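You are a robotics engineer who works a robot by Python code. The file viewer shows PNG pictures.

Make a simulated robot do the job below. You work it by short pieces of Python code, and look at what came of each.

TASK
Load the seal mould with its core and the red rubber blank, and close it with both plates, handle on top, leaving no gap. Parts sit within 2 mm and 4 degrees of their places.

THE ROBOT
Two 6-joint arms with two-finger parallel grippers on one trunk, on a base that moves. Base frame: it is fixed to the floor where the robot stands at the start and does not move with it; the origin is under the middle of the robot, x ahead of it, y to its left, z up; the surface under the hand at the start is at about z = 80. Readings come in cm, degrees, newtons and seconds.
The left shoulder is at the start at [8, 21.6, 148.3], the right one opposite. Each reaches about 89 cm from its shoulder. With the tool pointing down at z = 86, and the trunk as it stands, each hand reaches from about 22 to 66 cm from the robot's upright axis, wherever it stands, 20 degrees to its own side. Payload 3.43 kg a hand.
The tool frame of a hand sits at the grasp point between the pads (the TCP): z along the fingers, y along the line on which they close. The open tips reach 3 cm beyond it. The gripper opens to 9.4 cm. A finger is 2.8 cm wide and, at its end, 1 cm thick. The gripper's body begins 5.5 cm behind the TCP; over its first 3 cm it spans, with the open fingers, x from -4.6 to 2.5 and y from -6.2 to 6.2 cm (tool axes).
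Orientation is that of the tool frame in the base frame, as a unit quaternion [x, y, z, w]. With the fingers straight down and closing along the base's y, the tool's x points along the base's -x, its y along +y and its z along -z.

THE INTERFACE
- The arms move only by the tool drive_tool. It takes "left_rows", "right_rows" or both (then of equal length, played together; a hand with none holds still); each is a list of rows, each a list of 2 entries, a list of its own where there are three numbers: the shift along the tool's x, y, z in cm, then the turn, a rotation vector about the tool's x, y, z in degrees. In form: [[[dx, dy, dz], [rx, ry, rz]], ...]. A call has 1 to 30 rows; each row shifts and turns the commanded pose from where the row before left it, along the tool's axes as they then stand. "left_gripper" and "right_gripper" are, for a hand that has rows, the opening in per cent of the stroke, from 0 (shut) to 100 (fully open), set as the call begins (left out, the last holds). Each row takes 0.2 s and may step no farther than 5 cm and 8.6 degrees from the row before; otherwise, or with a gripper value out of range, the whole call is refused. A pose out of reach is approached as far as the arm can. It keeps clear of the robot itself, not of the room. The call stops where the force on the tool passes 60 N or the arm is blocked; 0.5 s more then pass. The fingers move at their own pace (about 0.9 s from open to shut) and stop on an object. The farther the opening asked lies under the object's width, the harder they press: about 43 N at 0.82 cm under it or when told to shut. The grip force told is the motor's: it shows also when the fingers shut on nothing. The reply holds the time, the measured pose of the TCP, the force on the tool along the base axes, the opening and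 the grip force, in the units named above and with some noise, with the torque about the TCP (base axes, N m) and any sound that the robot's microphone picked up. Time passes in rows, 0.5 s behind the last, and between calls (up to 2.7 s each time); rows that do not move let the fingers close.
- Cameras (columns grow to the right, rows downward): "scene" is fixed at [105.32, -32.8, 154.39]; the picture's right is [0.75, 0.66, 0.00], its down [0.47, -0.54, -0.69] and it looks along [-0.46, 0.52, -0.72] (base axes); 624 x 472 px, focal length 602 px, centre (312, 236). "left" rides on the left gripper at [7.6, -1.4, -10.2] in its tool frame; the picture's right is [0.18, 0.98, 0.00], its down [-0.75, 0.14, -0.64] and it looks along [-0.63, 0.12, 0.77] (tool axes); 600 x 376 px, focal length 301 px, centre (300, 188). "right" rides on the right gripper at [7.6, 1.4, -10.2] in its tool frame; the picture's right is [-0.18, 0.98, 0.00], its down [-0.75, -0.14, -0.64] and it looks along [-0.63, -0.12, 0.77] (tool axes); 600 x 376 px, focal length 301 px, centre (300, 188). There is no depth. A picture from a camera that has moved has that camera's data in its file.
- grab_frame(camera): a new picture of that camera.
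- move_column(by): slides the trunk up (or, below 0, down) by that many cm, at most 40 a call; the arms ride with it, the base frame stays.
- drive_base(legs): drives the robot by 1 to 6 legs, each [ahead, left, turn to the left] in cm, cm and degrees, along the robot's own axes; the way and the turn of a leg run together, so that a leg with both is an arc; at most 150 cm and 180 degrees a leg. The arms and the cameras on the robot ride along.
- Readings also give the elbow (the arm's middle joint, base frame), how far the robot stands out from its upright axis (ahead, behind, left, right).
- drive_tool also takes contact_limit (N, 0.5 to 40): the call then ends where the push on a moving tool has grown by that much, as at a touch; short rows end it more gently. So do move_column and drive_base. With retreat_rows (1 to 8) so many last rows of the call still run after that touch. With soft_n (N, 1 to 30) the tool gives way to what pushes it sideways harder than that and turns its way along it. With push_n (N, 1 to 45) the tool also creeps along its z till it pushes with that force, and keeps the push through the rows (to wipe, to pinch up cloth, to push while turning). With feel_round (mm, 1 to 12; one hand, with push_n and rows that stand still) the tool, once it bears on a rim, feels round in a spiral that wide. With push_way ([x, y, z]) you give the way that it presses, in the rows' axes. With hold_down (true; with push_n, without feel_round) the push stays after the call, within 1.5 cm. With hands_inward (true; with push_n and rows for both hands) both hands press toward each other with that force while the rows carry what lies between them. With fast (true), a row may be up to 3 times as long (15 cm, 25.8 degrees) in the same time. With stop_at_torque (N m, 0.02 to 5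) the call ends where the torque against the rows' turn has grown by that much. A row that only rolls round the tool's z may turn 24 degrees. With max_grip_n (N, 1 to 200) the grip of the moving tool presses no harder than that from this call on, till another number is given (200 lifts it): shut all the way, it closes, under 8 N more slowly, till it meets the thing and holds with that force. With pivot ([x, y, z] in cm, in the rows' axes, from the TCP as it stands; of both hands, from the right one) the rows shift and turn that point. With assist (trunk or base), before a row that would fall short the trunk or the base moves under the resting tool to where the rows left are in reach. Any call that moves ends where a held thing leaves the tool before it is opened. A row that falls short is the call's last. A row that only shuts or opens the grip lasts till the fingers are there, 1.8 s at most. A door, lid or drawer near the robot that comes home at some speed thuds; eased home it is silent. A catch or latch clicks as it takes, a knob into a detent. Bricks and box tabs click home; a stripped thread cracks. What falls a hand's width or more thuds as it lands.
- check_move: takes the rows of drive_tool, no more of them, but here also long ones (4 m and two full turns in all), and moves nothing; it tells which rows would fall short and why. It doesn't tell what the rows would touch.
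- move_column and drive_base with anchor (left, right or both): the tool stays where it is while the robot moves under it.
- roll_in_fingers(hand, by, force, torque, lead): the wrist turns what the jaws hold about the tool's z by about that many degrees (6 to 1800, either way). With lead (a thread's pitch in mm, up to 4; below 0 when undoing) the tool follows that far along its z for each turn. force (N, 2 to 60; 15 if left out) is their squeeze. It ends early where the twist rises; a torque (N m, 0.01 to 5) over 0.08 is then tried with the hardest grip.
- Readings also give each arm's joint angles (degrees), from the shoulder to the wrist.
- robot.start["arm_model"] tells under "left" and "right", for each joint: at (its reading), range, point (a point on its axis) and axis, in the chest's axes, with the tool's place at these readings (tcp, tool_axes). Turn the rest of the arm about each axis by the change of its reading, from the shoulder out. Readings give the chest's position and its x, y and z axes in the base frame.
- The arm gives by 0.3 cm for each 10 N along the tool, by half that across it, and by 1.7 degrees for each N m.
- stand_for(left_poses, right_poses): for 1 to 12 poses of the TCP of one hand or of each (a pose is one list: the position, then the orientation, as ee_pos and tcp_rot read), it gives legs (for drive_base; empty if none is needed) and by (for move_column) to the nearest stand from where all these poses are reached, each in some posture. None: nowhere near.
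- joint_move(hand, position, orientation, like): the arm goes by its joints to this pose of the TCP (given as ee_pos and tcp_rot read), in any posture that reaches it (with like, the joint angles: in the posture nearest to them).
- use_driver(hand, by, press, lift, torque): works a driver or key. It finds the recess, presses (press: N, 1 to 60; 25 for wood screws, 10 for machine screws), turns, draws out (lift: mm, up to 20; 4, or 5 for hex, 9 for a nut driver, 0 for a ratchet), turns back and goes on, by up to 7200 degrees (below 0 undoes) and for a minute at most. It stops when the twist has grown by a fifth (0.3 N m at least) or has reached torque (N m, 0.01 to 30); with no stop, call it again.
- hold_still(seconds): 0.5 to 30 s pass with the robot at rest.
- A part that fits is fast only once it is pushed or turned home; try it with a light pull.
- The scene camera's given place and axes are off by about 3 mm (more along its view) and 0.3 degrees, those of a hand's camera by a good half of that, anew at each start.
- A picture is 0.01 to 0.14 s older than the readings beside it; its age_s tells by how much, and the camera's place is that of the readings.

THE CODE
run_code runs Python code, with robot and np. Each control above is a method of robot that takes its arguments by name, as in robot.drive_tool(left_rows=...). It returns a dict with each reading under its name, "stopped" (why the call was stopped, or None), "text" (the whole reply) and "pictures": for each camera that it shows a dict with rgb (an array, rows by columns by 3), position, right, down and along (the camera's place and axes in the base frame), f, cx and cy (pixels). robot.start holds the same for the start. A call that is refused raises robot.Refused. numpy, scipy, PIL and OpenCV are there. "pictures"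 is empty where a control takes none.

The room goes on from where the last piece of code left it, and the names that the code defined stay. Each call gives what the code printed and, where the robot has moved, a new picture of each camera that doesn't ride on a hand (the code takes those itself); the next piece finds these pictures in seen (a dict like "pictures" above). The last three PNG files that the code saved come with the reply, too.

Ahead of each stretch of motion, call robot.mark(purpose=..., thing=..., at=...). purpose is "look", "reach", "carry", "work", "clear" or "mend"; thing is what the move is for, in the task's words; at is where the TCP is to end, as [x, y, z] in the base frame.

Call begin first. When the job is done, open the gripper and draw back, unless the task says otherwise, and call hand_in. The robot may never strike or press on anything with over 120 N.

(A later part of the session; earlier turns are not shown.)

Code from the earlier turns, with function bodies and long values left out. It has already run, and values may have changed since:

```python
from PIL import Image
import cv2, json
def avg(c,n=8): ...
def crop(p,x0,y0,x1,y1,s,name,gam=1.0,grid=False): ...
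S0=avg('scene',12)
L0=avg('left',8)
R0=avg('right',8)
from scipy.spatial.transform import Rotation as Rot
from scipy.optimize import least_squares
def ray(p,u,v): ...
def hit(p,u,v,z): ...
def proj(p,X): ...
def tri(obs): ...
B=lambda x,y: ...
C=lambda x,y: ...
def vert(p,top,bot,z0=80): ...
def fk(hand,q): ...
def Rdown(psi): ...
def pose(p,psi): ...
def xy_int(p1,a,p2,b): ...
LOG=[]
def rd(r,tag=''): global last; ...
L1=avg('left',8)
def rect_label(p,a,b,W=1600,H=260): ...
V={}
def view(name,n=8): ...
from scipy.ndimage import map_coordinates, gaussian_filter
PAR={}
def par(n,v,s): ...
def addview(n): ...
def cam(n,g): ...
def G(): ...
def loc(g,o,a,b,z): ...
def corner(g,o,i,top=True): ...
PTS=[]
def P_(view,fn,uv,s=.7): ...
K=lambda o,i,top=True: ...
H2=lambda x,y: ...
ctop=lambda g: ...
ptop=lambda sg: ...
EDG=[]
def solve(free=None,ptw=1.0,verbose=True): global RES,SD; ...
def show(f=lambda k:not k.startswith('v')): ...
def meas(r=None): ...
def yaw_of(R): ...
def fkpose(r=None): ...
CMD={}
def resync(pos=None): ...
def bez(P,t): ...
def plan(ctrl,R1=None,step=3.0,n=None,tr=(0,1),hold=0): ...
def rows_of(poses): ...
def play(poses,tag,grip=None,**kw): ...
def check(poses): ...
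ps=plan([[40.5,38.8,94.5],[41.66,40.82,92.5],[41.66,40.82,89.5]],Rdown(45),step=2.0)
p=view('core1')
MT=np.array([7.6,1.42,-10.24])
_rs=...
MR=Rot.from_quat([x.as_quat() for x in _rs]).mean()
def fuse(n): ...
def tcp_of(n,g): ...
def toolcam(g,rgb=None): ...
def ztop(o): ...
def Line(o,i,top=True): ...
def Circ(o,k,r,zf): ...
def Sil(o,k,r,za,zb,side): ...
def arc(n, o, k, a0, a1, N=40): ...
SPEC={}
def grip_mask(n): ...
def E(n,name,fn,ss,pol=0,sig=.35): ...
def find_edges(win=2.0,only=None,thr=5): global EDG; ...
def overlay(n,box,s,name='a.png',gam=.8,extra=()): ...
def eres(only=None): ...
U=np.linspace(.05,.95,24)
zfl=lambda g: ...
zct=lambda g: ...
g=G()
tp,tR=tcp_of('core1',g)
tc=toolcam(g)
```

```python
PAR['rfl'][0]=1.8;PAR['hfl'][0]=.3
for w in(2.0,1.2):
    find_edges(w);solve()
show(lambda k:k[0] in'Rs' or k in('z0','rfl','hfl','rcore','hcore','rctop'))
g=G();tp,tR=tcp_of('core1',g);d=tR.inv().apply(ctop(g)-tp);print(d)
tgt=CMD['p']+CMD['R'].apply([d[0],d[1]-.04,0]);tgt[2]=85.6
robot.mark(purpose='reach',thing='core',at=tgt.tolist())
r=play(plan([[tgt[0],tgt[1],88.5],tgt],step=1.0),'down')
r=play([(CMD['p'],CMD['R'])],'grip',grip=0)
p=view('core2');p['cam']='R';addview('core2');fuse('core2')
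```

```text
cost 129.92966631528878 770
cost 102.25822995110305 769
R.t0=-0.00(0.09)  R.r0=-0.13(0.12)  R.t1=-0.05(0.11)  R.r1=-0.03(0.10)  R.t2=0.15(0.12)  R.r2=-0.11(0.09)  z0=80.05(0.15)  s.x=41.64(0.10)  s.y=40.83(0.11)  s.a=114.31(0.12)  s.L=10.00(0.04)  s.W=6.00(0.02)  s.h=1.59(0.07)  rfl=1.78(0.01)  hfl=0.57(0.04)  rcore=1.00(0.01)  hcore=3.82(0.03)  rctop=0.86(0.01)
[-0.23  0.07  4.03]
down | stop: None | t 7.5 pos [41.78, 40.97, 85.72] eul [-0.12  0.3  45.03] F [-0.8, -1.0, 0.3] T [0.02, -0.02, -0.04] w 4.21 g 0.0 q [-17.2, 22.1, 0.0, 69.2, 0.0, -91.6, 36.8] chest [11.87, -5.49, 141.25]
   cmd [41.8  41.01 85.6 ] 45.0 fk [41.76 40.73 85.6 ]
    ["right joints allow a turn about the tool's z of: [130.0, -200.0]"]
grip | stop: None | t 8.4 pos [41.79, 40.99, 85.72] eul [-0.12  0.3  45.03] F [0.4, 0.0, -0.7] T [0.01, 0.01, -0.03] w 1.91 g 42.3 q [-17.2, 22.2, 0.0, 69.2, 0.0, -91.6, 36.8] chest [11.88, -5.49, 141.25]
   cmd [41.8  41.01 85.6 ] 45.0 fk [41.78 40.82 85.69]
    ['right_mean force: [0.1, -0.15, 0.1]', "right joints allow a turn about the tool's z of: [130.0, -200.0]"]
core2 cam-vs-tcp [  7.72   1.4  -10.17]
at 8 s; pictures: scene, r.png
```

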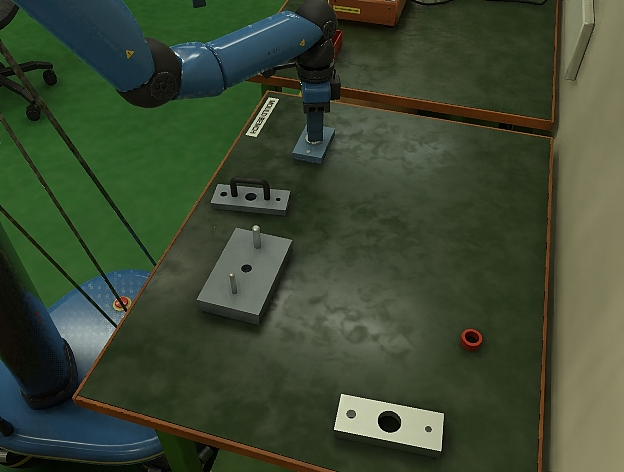

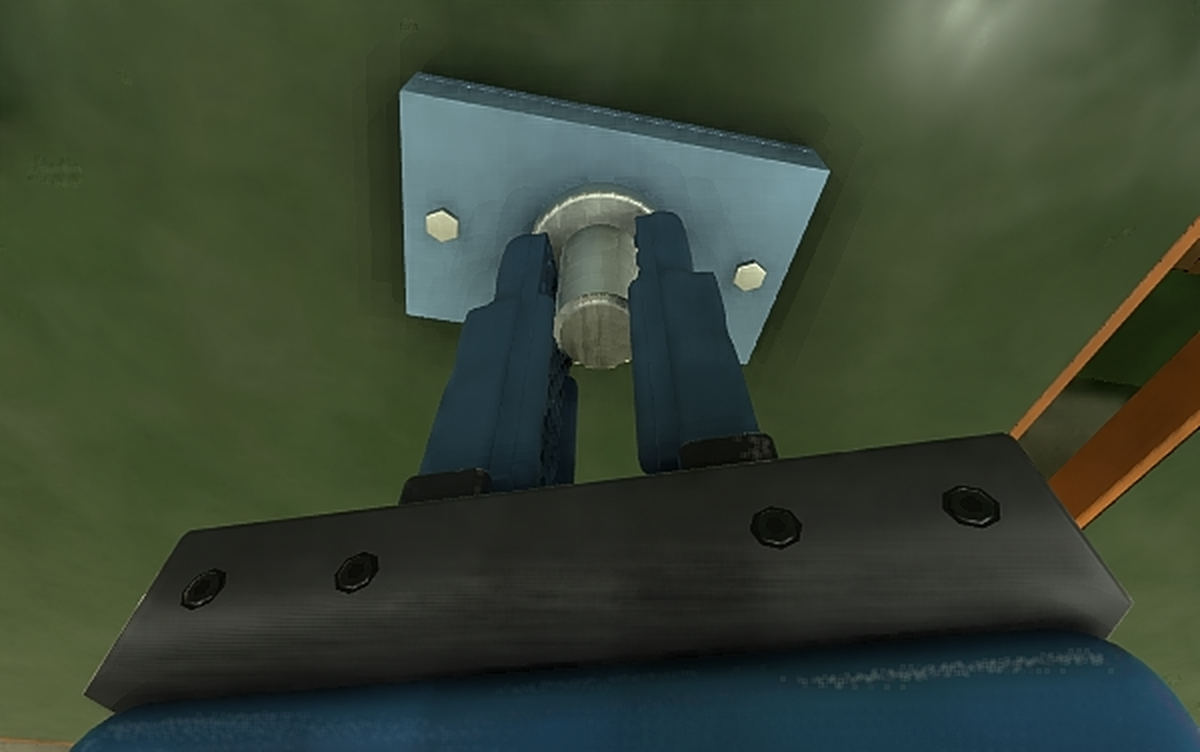

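```python
for i,uv in zip([0,1,2],[(830,171),(400,91),(406,315)]): P_('core2',K('s',i),H2(*uv))
solve()
for i in [0,1,2,3]: E('core2',f's{i}',Line('s',i),U if i!=2 else U[U<.15])
for w in(2.0,1.2):
    find_edges(w,only=['core2']);solve()
g=G();tp,tR=tcp_of('core2',g);seat=loc(g,'s',0,0,g['z0']+g['s.h']);coreT=tR.inv().apply(seat-tp);print('tcp',tp,'flange bottom in tool',coreT)
p0=CMD['p'].copy();end=np.array([g['m.x'],g['m.y'],93.3])+np.r_[(CMD['p']-tp)[:2],0]
ps=plan([p0+[0,0,3.0]],n=4)[:3]
sv=dict(CMD);CMD['p']=ps[-1][0]
ps2=plan([p0+[0,0,10],[45,33,96],[54,13,95],end],Rdown(24),step=2.9,tr=(0.1,1))
CMD.update(sv)
# one flowing path: resample lift + carry
def flow(pts,R1,step=3.0,tr=(0,1),n=None):
    pts=np.array([CMD['p']]+list(pts));s=np.r_[0,np.cumsum(np.linalg.norm(np.diff(pts,axis=0),axis=1))]+np.arange(len(pts))*1e-9
    R0_=CMD['R'];rv=(R0_.inv()*R1).as_rotvec();ang=np.degrees(np.linalg.norm(rv))
    n=n or int(max(2,np.ceil(s[-1]/step),np.ceil(ang/5.6/(tr[1]-tr[0]))))
    ease=lambda x:0.1*x+0.9*(3*x*x-2*x**3);ease2=lambda x:0.25*x+0.75*(3*x*x-2*x**3)
    return [(np.array([np.interp(ease(i/n)*s[-1],s,pts[:,k]) for k in range(3)]),R0_*Rot.from_rotvec(rv*ease2(np.clip((i/n-tr[0])/(tr[1]-tr[0]),0,1)))) for i in range(1,n+1)]
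def curve(*P): return [bez(P,t) for t in np.linspace(0,1,80)]
ps=flow(curve(p0+[0,0,2.5],p0+[0,0,11],[45,33,96],[54,13,95],end),Rdown(24),step=2.7,tr=(.25,1))
print(np.array([q for q,_ in ps]));check(ps)
robot.mark(purpose='carry',thing='core',at=[g['m.x'],g['m.y'],86.6])
r=play(ps,'to mould')
p=view('m1');p['cam']='R';addview('m1');fuse('m1')
```

```text
cost 103.71289390124169 781
cost 107.73365782192538 856
cost 107.75222242492208 856
tcp [41.76 40.96 85.64] flange bottom in tool [0.2  0.   3.94]
[[41.8  41.01 86.3 ]
 [41.8  41.01 87.78]
 [41.87 40.83 89.92]
 [42.34 39.7  92.31]
 [43.37 37.25 93.98]
 [44.7  34.13 94.81]
 [46.17 30.72 95.17]
 [47.7  27.2  95.25]
 [49.23 23.68 95.17]
 [50.73 20.27 94.98]
 [52.13 17.07 94.73]
 [53.39 14.18 94.43]
 [54.47 11.71 94.1 ]
 [55.32  9.76 93.77]
 [55.89  8.42 93.48]
 [56.15  7.8  93.3 ]]
right hand would fall short: row 9 (row 9: joint 5 at its end (1 is at the shoulder); short by 1.0 cm and 1.0 degrees; another posture of the arm reaches the last pose; with assist the robot looks for a place from which the rows are in reach)
to mould | stop: stopped in row 10 (right hand): the held thing left the tool; the commanded pose is now the measured one | t 10.7 pos [47.65, 27.12, 95.21] eul [ 0.68 -0.48 39.  ] F [1.0, 0.5, -0.3] T [0.01, -0.01, 0.01] w 0.0 g 33.0 q [-4.8, 4.2, 0.0, 111.4, 0.2, -114.9, 30.4] chest [11.81, -5.18, 141.24]
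   cmd [56.15  7.8  93.3 ] 24.0 fk [47.64 27.19 95.24]
    ['right hand out of reach, approached as far as the arm can: row 9 (row 9: joint 5 at its end (1 is at the shoulder); short by 2.9 cm and 2.0 degrees)', "right joints allow a turn about the tool's z of: [140.0, -200.0]", 'heard: thud', 'stopped in row 10 (right hand): the held thing left the tool; the commanded pose is now the measured one']
m1 cam-vs-tcp [  7.56   1.48 -10.26]
at 11 s; pictures: scene, r.png
```

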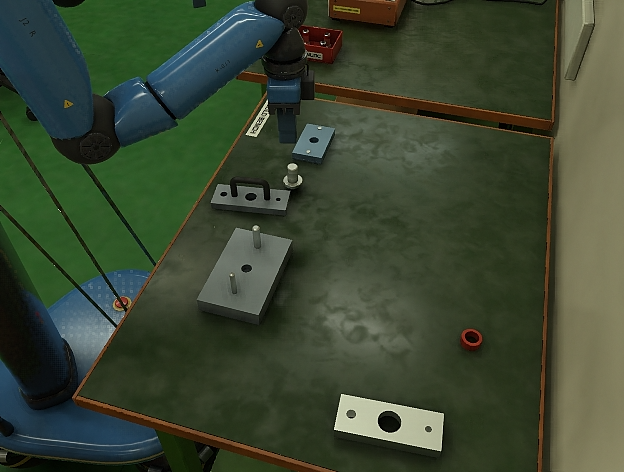

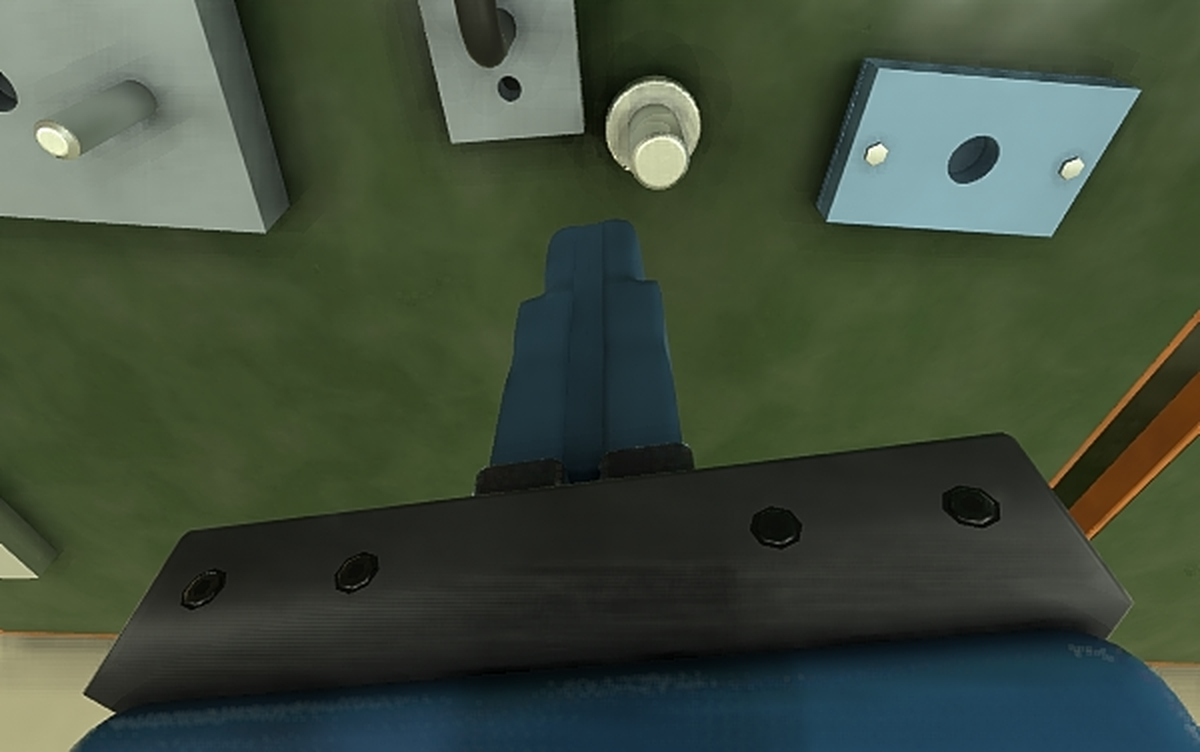

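```python
print(last['text'])
S1=avg('scene',8);S1['cam']='S';V['S1']=S1
crop(S1,200,110,345,240,8,'b.png',0.8)
par('k.x',47.5,2);par('k.y',27.2,2);par('hsp',1.2,.6)
kz=lambda g:g['z0']+g['hsp'];kzfl=lambda g:kz(g)+g['hfl'];kzt=lambda g:kz(g)+g['hcore']
ktop=lambda g:loc(g,'k',0,0,kzt(g))
for i,uv in zip([0,1,2,3],[(1141,89),(877,67),(826,221),(1052,237)]): P_('m1',K('s',i),H2(*uv))
P_('m1',K('m',3),H2(264,233));P_('m1',K('m',3,0),H2(289,205));P_('m1',ptop(1),H2(53,141))
P_('m1',ktop,H2(661,163));P_('S1',ktop,(292.3,166.6))
solve()
g=G();print([(proj(cam('m1',g),corner(g,'t',i))*2) for i in(1,2)],'seen',(451,143),(583,133))
show(lambda k:k[0] in'k' or k=='hsp')
crop(V['m1'],200,0,380,120,8,'a.png',0.9)
```

```text
time_s: 10.7
left_ee_pos: [-5.75, 53.05, 95.32]
left_tcp_rot: [-0.535, 0.845, -0.001, 0.0]
left_force: [1.1, 0.0, -0.6]
left_ft_torque: [0.0, 0.01, 0.03]
left_width: 9.39
left_grasp_force: 0.1
left_joint angles: [27.7, 12.3, 0.0, 101.1, 0.0, -113.4, -27.7]
left_elbow: [-4.7, 22.19, 106.79]
right_ee_pos: [47.65, 27.12, 95.21]
right_tcp_rot: [-0.334, 0.943, 0.007, 0.002]
right_force: [1.0, 0.5, -0.3]
right_ft_torque: [0.01, -0.01, 0.01]
right_width: 0.0
right_grasp_force: 33.0
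right_joint angles: [-4.8, 4.2, 0.0, 111.4, 0.2, -114.9, 30.4]
right_elbow: [37.0, -1.48, 105.3]
right hand out of reach, approached as far as the arm can: row 9 (row 9: joint 5 at its end (1 is at the shoulder); short by 2.9 cm and 2.0 degrees)
right joints allow a turn about the tool's z of: [140.0, -200.0]
trunk travel left (down, up): [-74.4, 9.6]
robot x, y, heading: [11.42, -5.9, 64.5]
stands out: [50.4, 39.9, 47.3, 36.4]
chest position: [11.81, -5.18, 141.24]
chest axes: [[0.4294, 0.9031, -0.0011], [-0.9031, 0.4294, -0.0007], [-0.0002, 0.0013, 1.0]]
heard: thud
stopped in row 10 (right hand): the held thing left the tool; the commanded pose is now the measured one
cost 114.5044055108003 883
[array([450.1 , 143.56]), array([581.68, 133.05])] seen (451, 143) (583, 133)
k.x=46.64(0.11)  k.y=29.08(0.11)  hsp=1.11(0.16)
at 11 s; pictures: b.png, a.png
```

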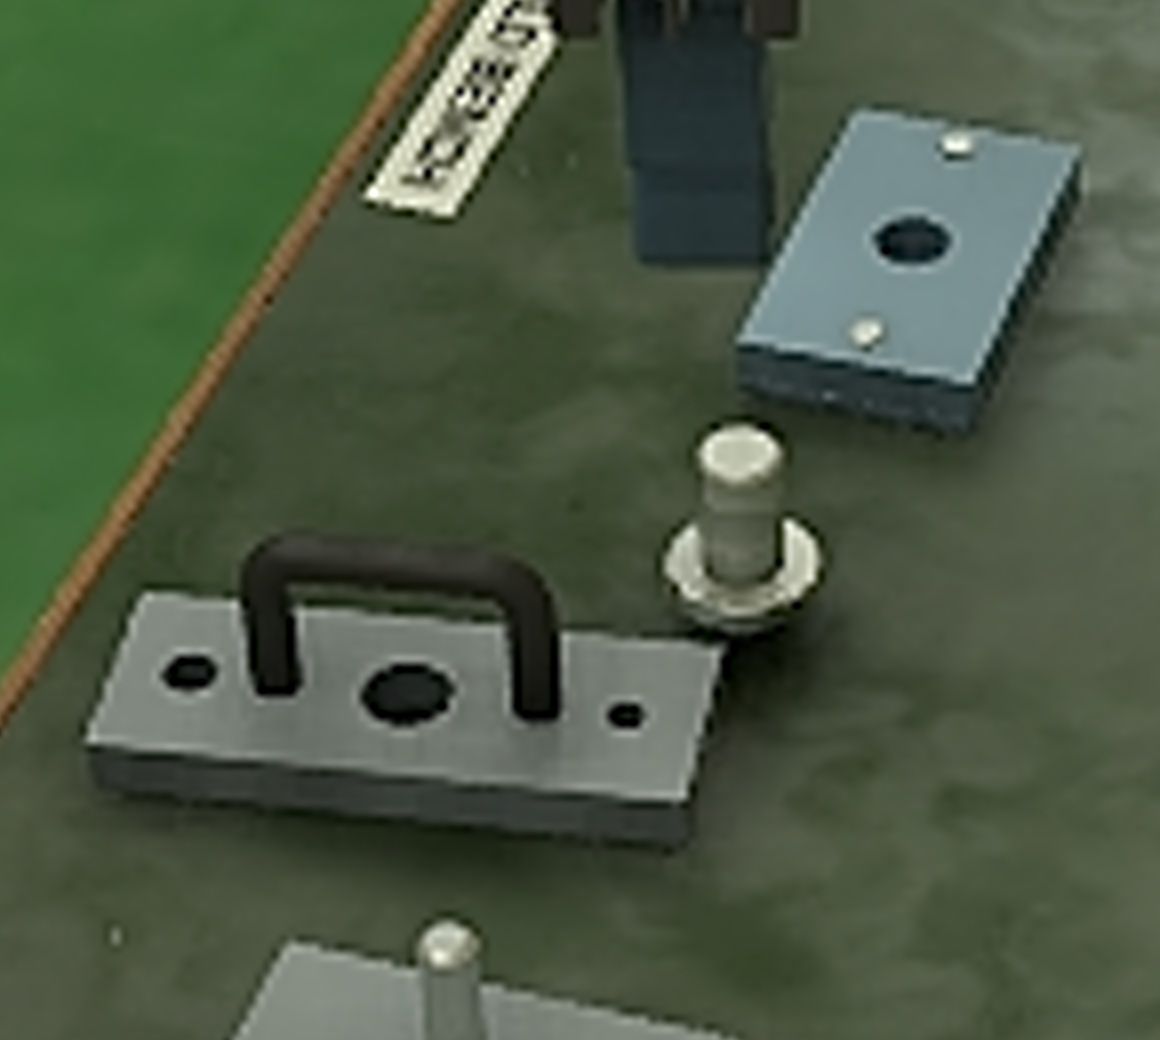

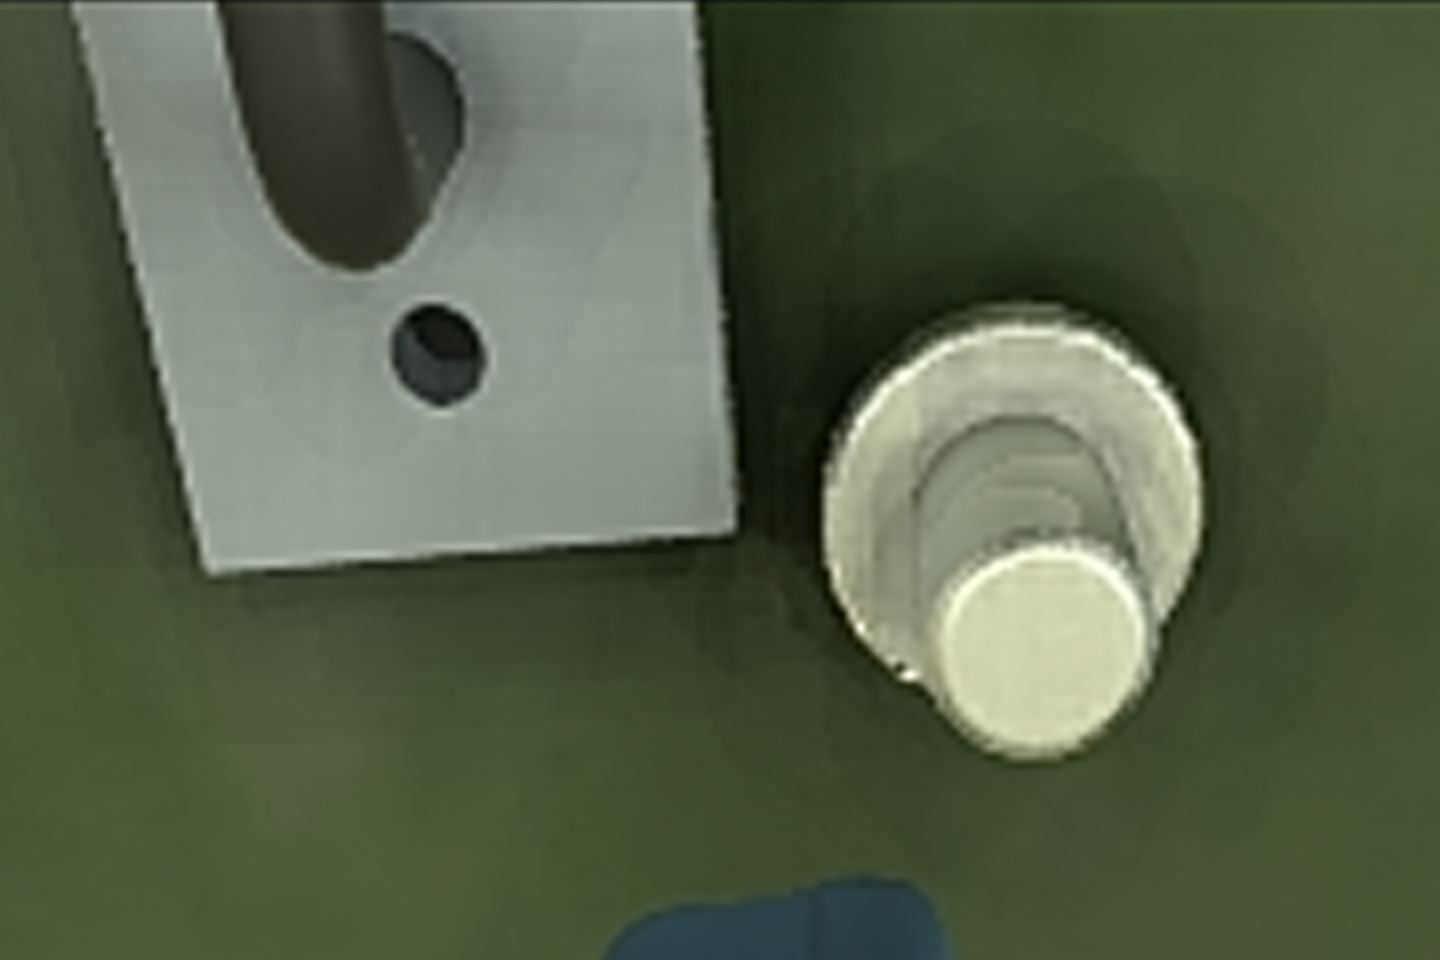

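```python
def safe(poses):
    t=robot.check_move(right_rows=rows_of(poses))['text']
    assert t.startswith('every row is in reach'),t
    return poses
zm=ztop('m');zpt=lambda g:zm(g)+g['hpin']
for i in range(4): E('m1',f's{i}',Line('s',i),U)
E('m1','m2',Line('m',2),U);E('m1','m3',Line('m',3),U);E('m1','m3b',Line('m',3,False),U)
for sd in(1,-1): E('m1',f'pB{sd}',Sil('m',1,'rpB',zm,zpt,sd),np.linspace(.1,.8,14))
for i in(0,1,2): E('m1',f't{i}',Line('t',i),U)
E('m1','tS',Circ('t',-1,'trS',ztop('t')),arc('m1','t',-1,-180,180,24))
E('m1','ktop',Circ('k',0,'rctop',kzt),arc('m1','k',0,-180,180))
E('m1','kfl',Circ('k',0,'rfl',kzfl),np.r_[arc('m1','k',0,85,130,10),arc('m1','k',0,-130,-85,10)])
for i in range(4):
    E('S0',f'm{i}',Line('m',i),U if i!=3 else U[(U<.45)|(U>.75)]);E('S0',f'c{i}',Line('c',i),U);E('S0',f't{i}',Line('t',i),U if i!=2 else U[(U<.2)|(U>.85)])
    E('R0',f'm{i}',Line('m',i),U);E('R1',f'm{i}',Line('m',i),U)
E('S0','m1b',Line('m',1,False),U);E('S0','c0b',Line('c',0,False),U);E('S0','t0b',Line('t',0,False),U)
E('S0','hole',Circ('m',0,'rhole',zm),arc('S0','m',0,-180,180,24))
for o in'ct':
    for k,nm in[(1,'B'),(0,'C'),(-1,'S')]: E('S0',o+nm,Circ(o,k,o+'r'+nm,ztop(o)),arc('S0',o,k,-180,180,24))
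for n in['stand','L0','L1']:
    for i in(1,2): E(n,f't{i}',Line('t',i),U)
    E(n,'tS',Circ('t',-1,'trS',ztop('t')),arc(n,'t',-1,-180,180,20))
for w in(2.0,1.2):
    find_edges(w);solve()
show();eres(['m1','S0'])
overlay('m1',(0,0,380,130),4)
g=G();tp,tR=tcp_of('m1',g);print(tp,ktop(g))
resync(tp)
tgt=np.array([g['k.x'],g['k.y'],88.9])
robot.mark(purpose='mend',thing='core',at=[g['k.x'],g['k.y'],85.2])
r=play(safe(plan([[tgt[0],tgt[1],93],tgt],Rdown(35),step=1.5)),'over core',grip=45)
p=view('k1');p['cam']='R';addview('k1');fuse('k1')
```

```text
cost 237.78972322113393 1972
cost 189.6399910606941 1974
S.t0=-0.17(0.21)  S.r0=0.05(0.11)  S.t1=-0.52(0.22)  S.r1=0.08(0.10)  S.t2=0.20(0.23)  S.r2=0.28(0.11)  L.t0=0.11(0.10)  L.r0=-0.02(0.12)  L.t1=0.23(0.11)  L.r1=-0.12(0.10)  L.t2=0.03(0.12)  L.r2=-0.04(0.09)  R.t0=0.05(0.08)  R.r0=-0.12(0.08)  R.t1=-0.07(0.10)  R.r1=-0.05(0.07)  R.t2=0.19(0.11)  R.r2=-0.10(0.07)  z0=80.13(0.14)  m.x=56.11(0.10)  m.y=7.73(0.09)  m.a=114.08(0.11)  m.L=15.99(0.03)  m.W=9.98(0.02)  m.h=2.53(0.02)  s.x=41.61(0.09)  s.y=40.87(0.10)  s.a=114.26(0.10)  s.L=10.01(0.03)  s.W=6.00(0.02)  s.h=1.50(0.04)  t.x=43.74(0.09)  t.y=20.96(0.08)  t.a=212.69(0.14)  t.L=13.59(0.03)  t.W=5.21(0.02)  t.h=1.33(0.03)  c.x=88.23(0.16)  c.y=1.69(0.13)  c.a=208.75(0.16)  c.L=13.63(0.04)  c.W=5.22(0.03)  c.h=1.89(0.05)  pin=5.00(0.02)  rhole=0.82(0.02)  rpB=0.60(0.01)  rpS=0.40(0.50)  hpin=4.30(0.04)  rfl=1.78(0.01)  hfl=0.57(0.04)  rcore=1.00(0.01)  hcore=3.81(0.02)  rctop=0.87(0.01)  trB=0.59(0.03)  trS=0.43(0.00)  trC=1.01(0.03)  crB=0.61(0.02)  crS=0.42(0.02)  crC=1.51(0.02)  bro=1.50(0.50)  bri=0.95(0.50)  bh=1.20(0.50)  b.x=89.80(3.00)  b.y=20.10(3.00)  k.x=46.60(0.10)  k.y=29.00(0.09)  hsp=1.17(0.11)
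S0 s0 24 mean -0.03 sd 0.08 | S0 s1 24 mean 0.03 sd 0.10 | S0 s2 24 mean 0.04 sd 0.08 | m1 s0 24 mean 0.07 sd 0.14 | m1 s1 24 mean -0.01 sd 0.04 | m1 s2 24 mean -0.01 sd 0.11 | m1 s3 24 mean -0.02 sd 0.04 | m1 m2 15 mean 0.04 sd 0.14 | m1 m3 20 mean 0.01 sd 0.06 | m1 m3b 19 mean -0.05 sd 0.05 | m1 pB1 8 mean 0.06 sd 0.16 | m1 pB-1 12 mean 0.07 sd 0.17 | m1 t0 8 mean -0.04 sd 0.09 | m1 t1 24 mean 0.09 sd 0.11 | m1 t2 7 mean -0.25 sd 0.10 | m1 tS 24 mean -0.03 sd 0.14 | m1 ktop 37 mean -0.13 sd 0.27 | m1 kfl 20 mean -0.08 sd 0.12 | S0 m0 24 mean -0.00 sd 0.07 | S0 c0 24 mean -0.01 sd 0.09 | S0 t0 24 mean -0.04 sd 0.14 | S0 m1 24 mean -0.05 sd 0.08 | S0 c1 24 mean 0.02 sd 0.13 | S0 t1 24 mean 0.00 sd 0.08 | S0 m2 24 mean 0.02 sd 0.05 | S0 c2 24 mean 0.03 sd 0.10 | S0 t2 7 mean 0.06 sd 0.15 | S0 m3 17 mean 0.01 sd 0.09 | S0 c3 24 mean 0.02 sd 0.09 | S0 t3 24 mean -0.01 sd 0.08 | S0 m1b 23 mean 0.02 sd 0.09 | S0 c0b 13 mean -0.01 sd 0.10 | S0 t0b 22 mean 0.13 sd 0.13 | S0 hole 24 mean 0.01 sd 0.09 | S0 cB 24 mean 0.00 sd 0.07 | S0 cC 24 mean -0.00 sd 0.08 | S0 cS 24 mean 0.00 sd 0.09 | S0 tB 24 mean 0.00 sd 0.06 | S0 tC 24 mean -0.01 sd 0.08 | S0 tS 24 mean 0.19 sd 0.10 | 
[47.67 27.13 95.24] [46.6  29.   85.11]
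over core | stop: None | t 12.3 pos [46.62, 28.8, 88.7] eul [-0.36 -0.01 35.02] F [0.5, -0.2, -0.5] T [0.04, 0.0, -0.02] w 4.21 g 0.0 q [-7.4, 4.4, 0.0, 99.3, -0.2, -103.9, 36.8] chest [11.94, -5.48, 141.17]
   cmd [46.6 29.  88.9] 35.0 fk [46.71 28.69 88.76]
    ["right joints allow a turn about the tool's z of: [130.0, -200.0]"]
k1 cam-vs-tcp [  7.63   1.37 -10.42]
at 12 s; pictures: scene, a.png, r.png
```

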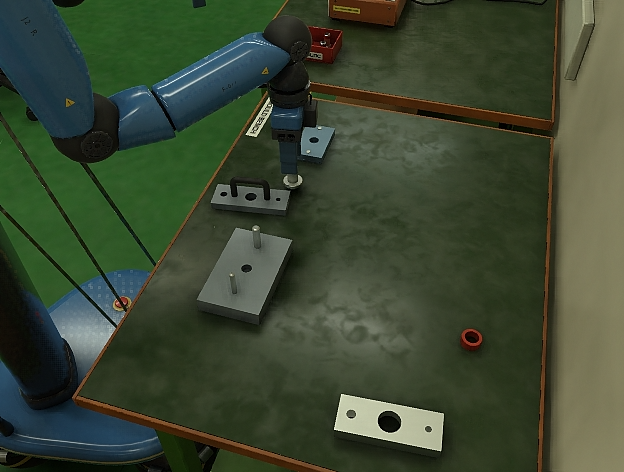

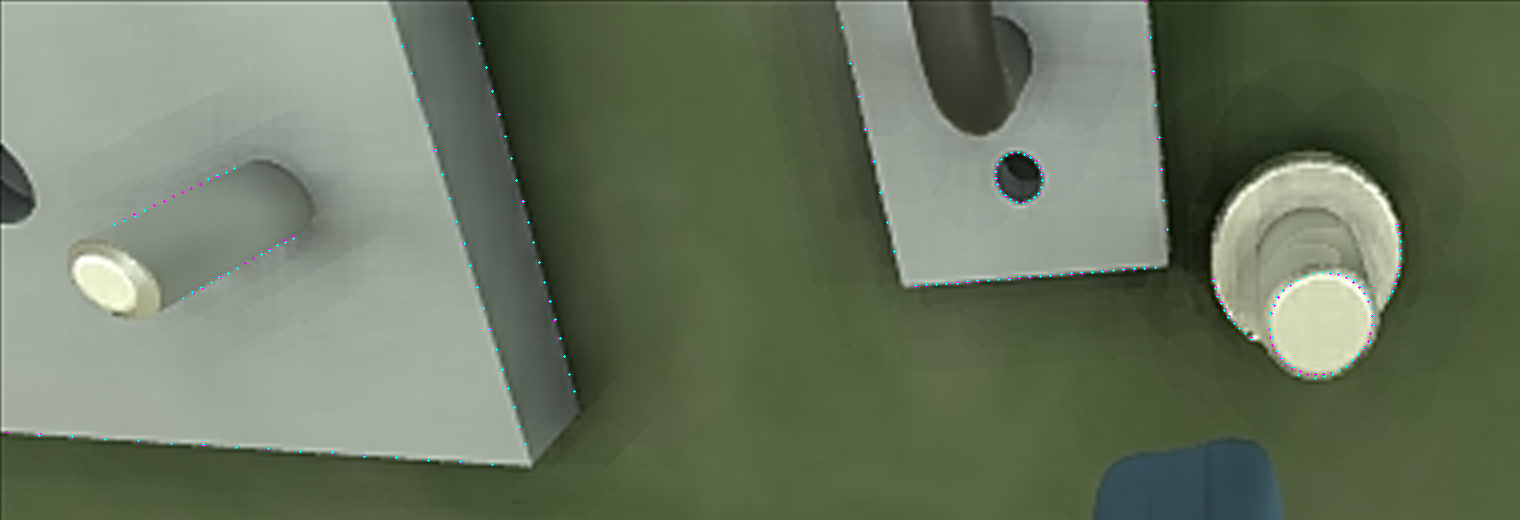

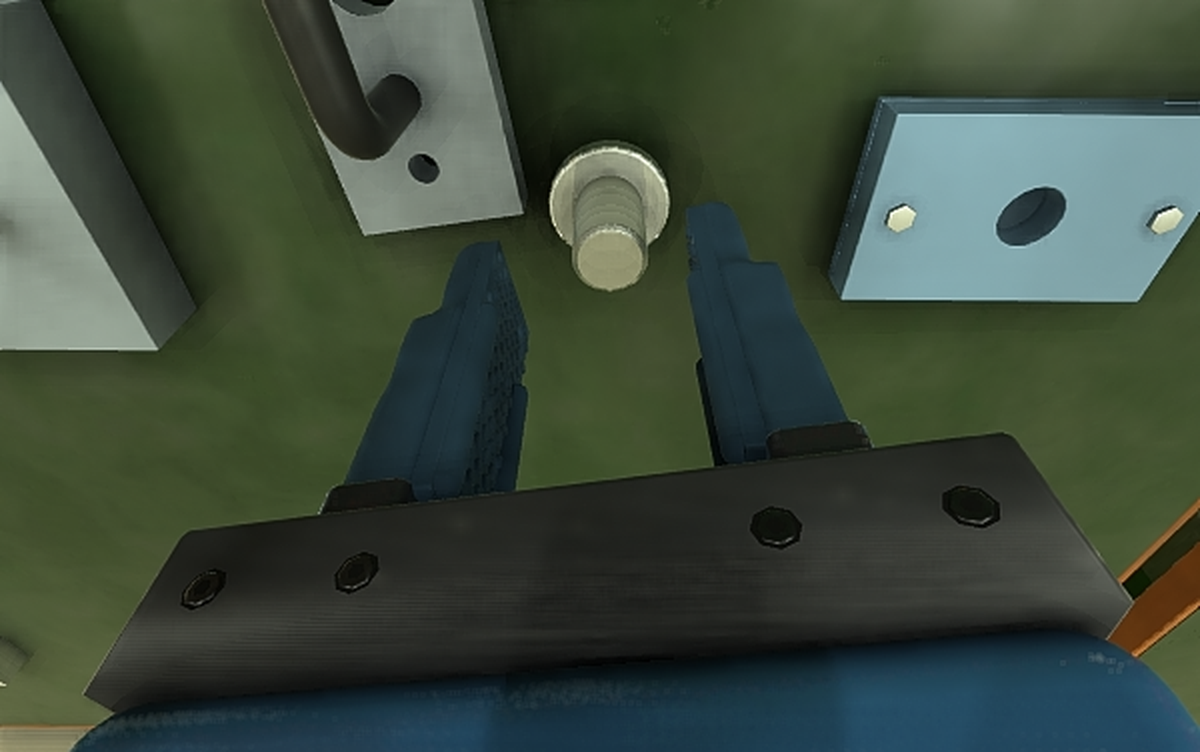

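```python
def eul(R): return (R*Rot.from_quat([0,1,0,0]).inv()).as_euler('xyz',degrees=True)
for i,uv in zip([1,2],[(897,114),(841,300)]): P_('k1',K('s',i),H2(*uv))
P_('k1',K('m',3),H2(158,350));P_('k1',K('t',1),H2(364,236));P_('k1',K('t',2),H2(523,214));P_('k1',ktop,H2(610,260))
solve()
for i in range(4): E('k1',f's{i}',Line('s',i),U)
E('k1','m2',Line('m',2),U);E('k1','m3',Line('m',3),U);E('k1','m3b',Line('m',3,False),U)
for i in(1,2): E('k1',f't{i}',Line('t',i),U)
E('k1','t2b',Line('t',2,False),U[4:])
E('k1','tS',Circ('t',-1,'trS',ztop('t')),arc('k1','t',-1,-180,180,24))
E('k1','ktop',Circ('k',0,'rctop',kzt),arc('k1','k',0,-180,180))
E('k1','kfl',Circ('k',0,'rfl',kzfl),np.r_[arc('k1','k',0,85,130,10),arc('k1','k',0,-130,-85,10)])
for sd in(1,-1): E('k1',f'cs{sd}',Sil('k',0,'rcore',kzfl,kzt,sd),np.linspace(.1,.85,14))
for w in(2.0,1.2):
    find_edges(w,only=['k1']);solve()
show(lambda k:k[0] in'Rk' or k in('z0','hsp','t.h'));eres(['k1'])
g=G();tp,tR=tcp_of('k1',g);print(tp,eul(tR),tR.inv().apply(ktop(g)-tp))
CMD['p']=tp;CMD['R']=tR
tgt=np.array([g['k.x'],g['k.y'],kzfl(g)+3.3])
print(tgt)
robot.mark(purpose='mend',thing='core',at=tgt.tolist())
r=play(safe(plan([[tgt[0],tgt[1],88],tgt],Rdown(35),step=1.0)),'down')
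r=play([(CMD['p'],CMD['R'])],'grip',grip=0)
p=view('k2');p['cam']='R';addview('k2');fuse('k2')
```

```text
cost 194.40318584867657 1992
cost 249.9037595197731 2272
cost 236.6224650337882 2268
R.t0=0.04(0.08)  R.r0=-0.12(0.07)  R.t1=-0.06(0.10)  R.r1=-0.01(0.07)  R.t2=0.20(0.11)  R.r2=-0.08(0.07)  z0=80.11(0.14)  t.h=1.33(0.02)  k.x=46.63(0.09)  k.y=29.05(0.09)  hsp=1.07(0.06)
k1 s0 20 mean 0.05 sd 0.16 | k1 s1 24 mean 0.10 sd 0.07 | k1 s2 24 mean 0.02 sd 0.12 | k1 s3 12 mean 0.08 sd 0.03 | k1 m2 8 mean -0.04 sd 0.13 | k1 m3 20 mean 0.01 sd 0.06 | k1 m3b 24 mean -0.03 sd 0.04 | k1 t1 24 mean 0.05 sd 0.08 | k1 t2 10 mean 0.12 sd 0.13 | k1 t2b 5 mean -0.02 sd 0.07 | k1 tS 24 mean -0.11 sd 0.13 | k1 ktop 40 mean -0.07 sd 0.41 | k1 kfl 20 mean -0.09 sd 0.19 | k1 cs1 8 mean 0.15 sd 0.28 | k1 cs-1 13 mean 0.09 sd 0.26 | 
[46.64 28.79 88.8 ] [-0.26 -0.03 35.07] [-0.14  0.24  3.82]
[46.63 29.05 85.06]
down | stop: None | t 13.5 pos [46.67, 29.15, 84.93] eul [ 0.03  0.11 35.06] F [-0.7, 0.4, -0.6] T [0.02, -0.03, 0.0] w 4.21 g 0.0 q [-7.3, 4.5, 0.0, 92.4, 0.2, -96.9, 36.8] chest [11.94, -5.46, 141.17]
   cmd [46.63 29.05 85.06] 35.0 fk [46.76 29.08 84.99]
    ["right joints allow a turn about the tool's z of: [130.0, -210.0]"]
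grip | stop: None | t 14.5 pos [46.68, 29.14, 84.98] eul [ 0.03  0.11 35.06] F [0.5, -0.3, -0.3] T [0.0, 0.0, 0.0] w 1.91 g 43.2 q [-7.3, 4.5, 0.0, 92.4, 0.2, -97.0, 36.8] chest [11.93, -5.47, 141.17]
   cmd [46.63 29.05 85.06] 35.0 fk [46.74 29.04 84.99]
    ['right_mean force: [-0.15, -0.27, 0.34]', "right joints allow a turn about the tool's z of: [130.0, -210.0]"]
k2 cam-vs-tcp [  7.61   1.45 -10.4 ]
at 15 s; pictures: scene, r.png
```

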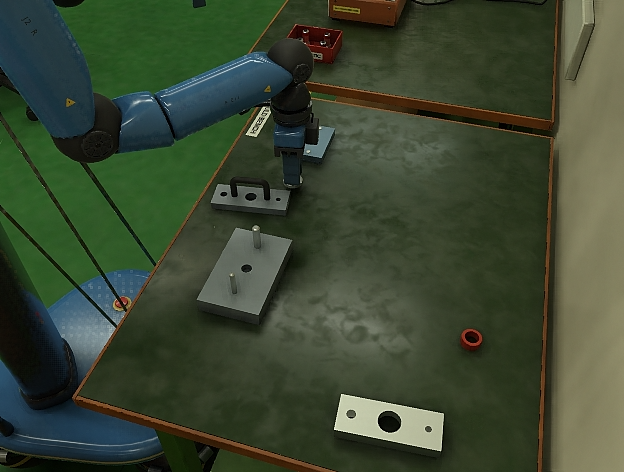

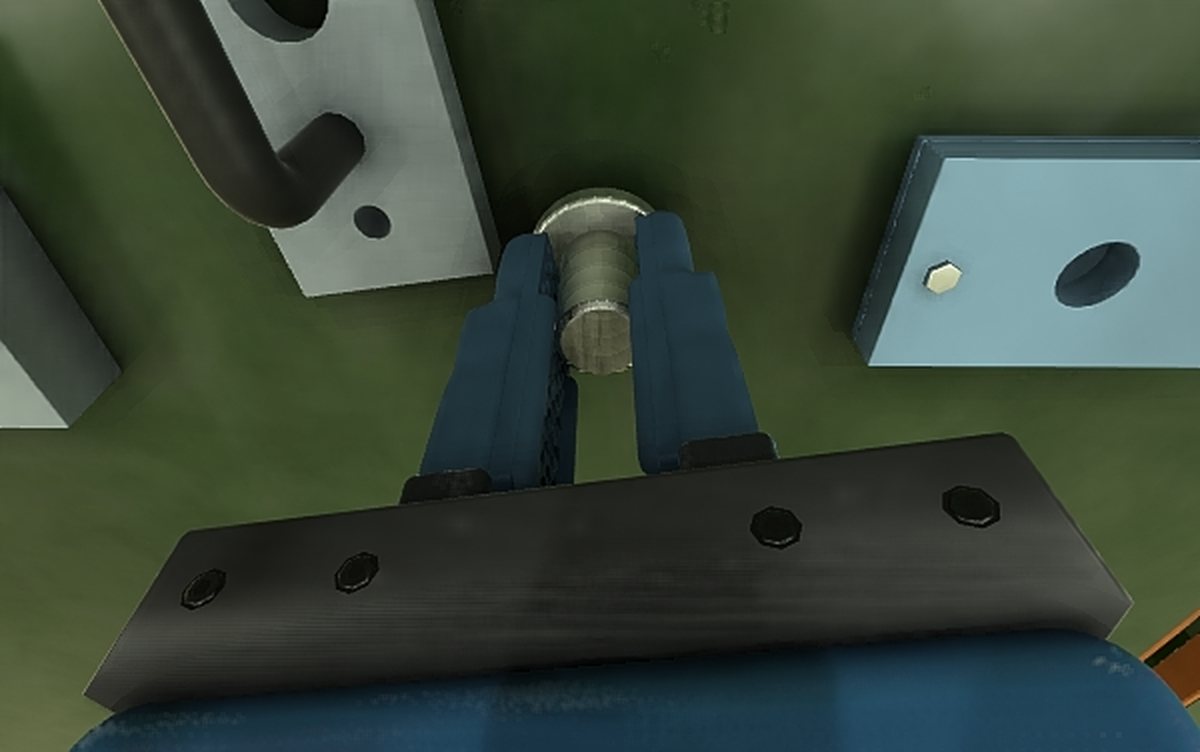

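```python
for i,uv in zip([1,2],[(944,158),(869,366)]): P_('k2',K('s',i),H2(*uv))
P_('k2',K('m',3),H2(68,428));P_('k2',K('t',1),H2(306,297));P_('k2',K('t',2),H2(492,273))
solve()
for i in range(3): E('k2',f's{i}',Line('s',i),U)
E('k2','m2',Line('m',2),U);E('k2','m3',Line('m',3),U);E('k2','m3b',Line('m',3,False),U)
for i in(1,2): E('k2',f't{i}',Line('t',i),U)
E('k2','tS',Circ('t',-1,'trS',ztop('t')),arc('k2','t',-1,-180,180,24))
for w in(2.0,1.2):
    find_edges(w,only=['k2']);solve()
g=G();tp,tR=tcp_of('k2',g);coreT=tR.inv().apply(loc(g,'k',0,0,kz(g))-tp);print(tp,eul(tR),'flange bottom in tool',coreT)
overlay('k2',(250,80,350,200),8,extra=[Circ('k',0,'rctop',kzt)(g,np.linspace(0,6.28,50),None),Circ('k',0,'rfl',kzfl)(g,np.linspace(0,6.28,80),None),Circ('k',0,'rfl',kz)(g,np.linspace(0,6.28,80),None),Circ('k',0,'rcore',kzfl)(g,np.linspace(0,6.28,50),None)])
CMD['p']=tp;p0=tp.copy()
end=np.array([g['m.x'],g['m.y'],92.8])-np.r_[Rdown(24).apply(coreT)[:2],0]
ps=flow(curve(p0+[0,0,1.5],p0+[0,0,9],[50,25,93.8],[56,13,93.4],end),Rdown(24),step=1.8,tr=(.2,1))
print(np.array([q for q,_ in ps]))
robot.mark(purpose='carry',thing='core',at=[g['m.x'],g['m.y'],86.5])
r=play(safe(ps),'to mould')
p=view('m2');p['cam']='R';addview('m2');fuse('m2')
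```

```text
cost 241.98212556370217 2284
cost 250.1514660281793 2426
cost 250.08050349601126 2426
[46.64 29.16 85.05] [ 0.12  0.15 35.06] flange bottom in tool [ 0.06 -0.09  3.86]
[[46.64 29.16 85.48]
 [46.64 29.16 86.39]
 [46.67 29.12 87.71]
 [46.88 28.84 89.34]
 [47.45 28.01 91.  ]
 [48.41 26.5  92.21]
 [49.55 24.57 92.89]
 [50.71 22.46 93.23]
 [51.83 20.27 93.37]
 [52.87 18.07 93.39]
 [53.81 15.93 93.34]
 [54.61 13.9  93.26]
 [55.25 12.06 93.15]
 [55.71 10.45 93.04]
 [55.98  9.17 92.93]
 [56.1   8.27 92.85]
 [56.13  7.84 92.8 ]]
to mould | stop: None | t 18.4 pos [56.23, 7.96, 92.9] eul [-0.14 -0.09 24.13] F [0.1, 0.1, -0.7] T [0.0, 0.01, 0.01] w 1.9 g 42.5 q [28.8, -13.1, 0.0, 124.7, -0.2, -111.5, 11.6] chest [11.94, -5.47, 141.17]
   cmd [56.13  7.84 92.8 ] 24.0 fk [56.22  7.78 92.79]
    ["right joints allow a turn about the tool's z of: [160.0, -180.0]"]
m2 cam-vs-tcp [  7.66   1.41 -10.35]
at 18 s; pictures: scene, a.png, r.png
```

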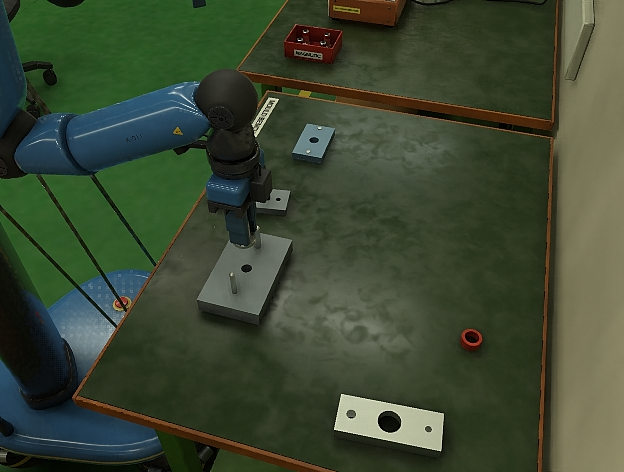

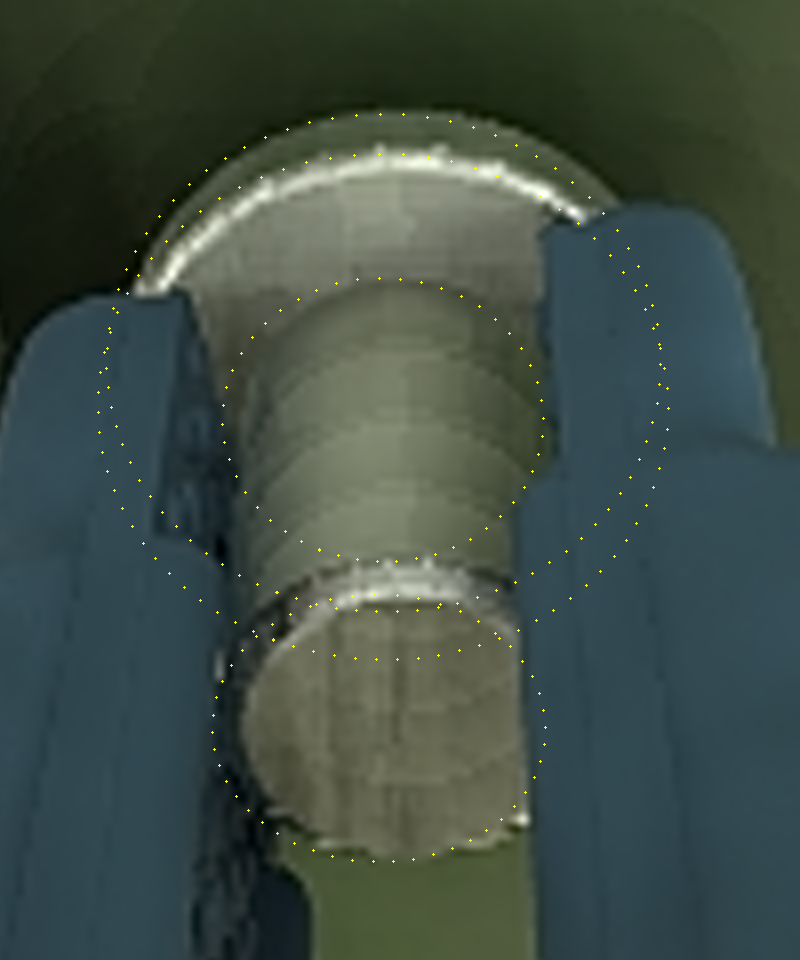

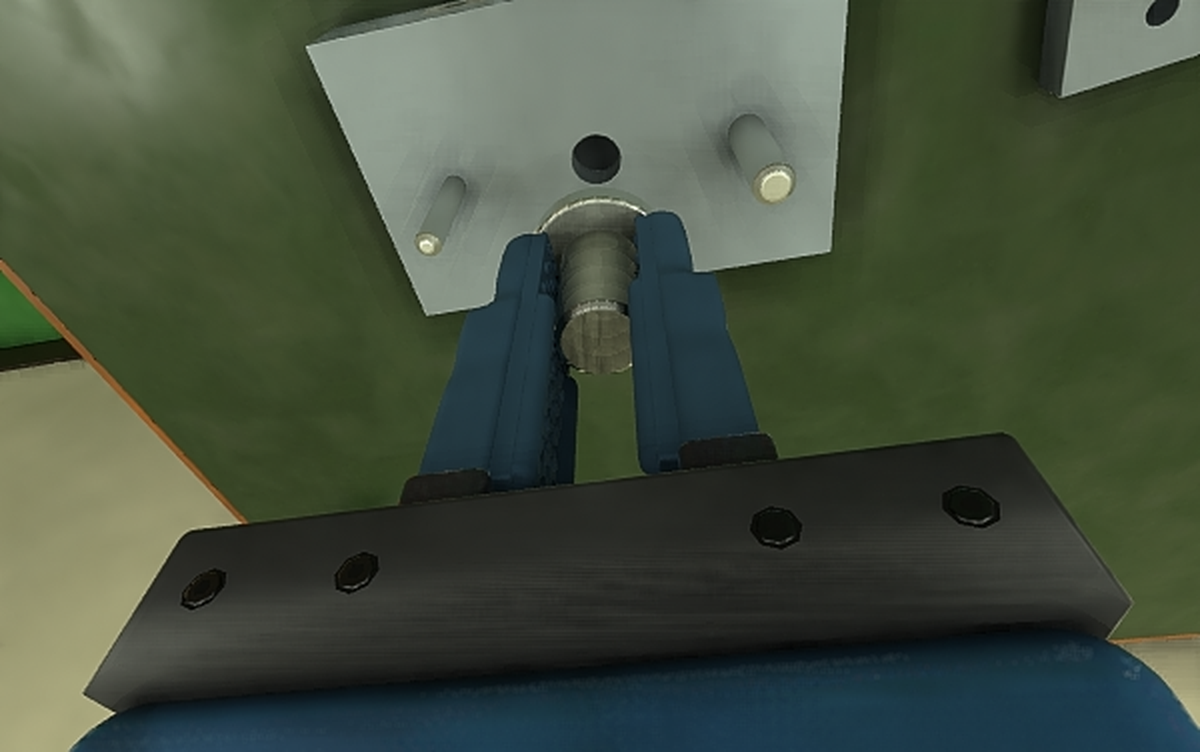

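```python
for i,uv in zip([1,2,3],[(306,46),(427,316),(831,251)]): P_('m2',K('m',i),H2(*uv))
solve()
def mould_edges(n,hole=True,pins=(1,-1),sides=range(4)):
    for i in sides: E(n,f'm{i}',Line('m',i),U)
    if hole: E(n,'hole',Circ('m',0,'rhole',zm),arc(n,'m',0,-180,180,32))
    for k in pins:
        for sd in(1,-1): E(n,f'p{k}{sd}',Sil('m',k,'rpB' if k>0 else 'rpS',zm,zpt,sd),np.linspace(.1,.85,14))
mould_edges('m2')
for i in(0,1): E('m2',f't{i}',Line('t',i),U)
E('m2','t0b',Line('t',0,False),U)
for w in(2.0,1.2):
    find_edges(w,only=['m2']);solve()
show(lambda k:k[0] in'Rm' or k in('z0','hsp','pin','rhole','rpB','rpS','hpin'));eres(['m2'])
g=G();tp,tR=tcp_of('m2',g);coreT=np.array([.06,0.0,3.86])
kb=tp+tR.apply(coreT);print(tp,eul(tR),'core',kb,'hole',g['m.x'],g['m.y'],zm(g))
an=np.linspace(0,6.28,70);cir=lambda c,r:tp+tR.apply(np.array(c)+r*np.c_[np.cos(an),np.sin(an),0*an])
overlay('m2',(190,40,420,200),6,extra=[cir(coreT,g['rfl']),cir(coreT-[0,0,g['hfl']],g['rcore']),cir(coreT-[0,0,g['hcore']],g['rctop'])])
Image.fromarray(np.hstack([crop(V[n],260,85,340,195,7,None) for n in('k2','m2')])).save('b.png')
```

```text
cost 251.64919316337537 2438
cost 270.8004780232612 2600
cost 267.1580770860589 2599
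R.t0=0.04(0.07)  R.r0=-0.13(0.06)  R.t1=-0.07(0.10)  R.r1=-0.02(0.06)  R.t2=0.19(0.11)  R.r2=-0.10(0.07)  z0=80.13(0.13)  m.x=56.10(0.10)  m.y=7.74(0.09)  m.a=114.10(0.09)  m.L=15.99(0.03)  m.W=9.98(0.02)  m.h=2.54(0.01)  pin=5.00(0.01)  rhole=0.83(0.01)  rpB=0.59(0.00)  rpS=0.41(0.01)  hpin=4.30(0.04)  hsp=1.09(0.05)
m2 m0 8 mean 0.02 sd 0.14 | m2 m1 24 mean -0.04 sd 0.06 | m2 m2 8 mean -0.00 sd 0.10 | m2 m3 20 mean 0.01 sd 0.13 | m2 hole 32 mean -0.02 sd 0.10 | m2 p11 11 mean 0.08 sd 0.14 | m2 p1-1 9 mean -0.07 sd 0.19 | m2 p-11 10 mean 0.00 sd 0.08 | m2 p-1-1 12 mean 0.02 sd 0.19 | m2 t0 5 mean 0.07 sd 0.09 | m2 t1 18 mean 0.01 sd 0.06 | m2 t0b 4 mean -0.01 sd 0.06 | 
[56.21  7.92 92.89] [-0.06 -0.14 24.09] core [56.16  7.89 89.03] hole 56.09931250258716 7.741521666976648 82.671989191242
at 18 s; pictures: a.png, b.png
```

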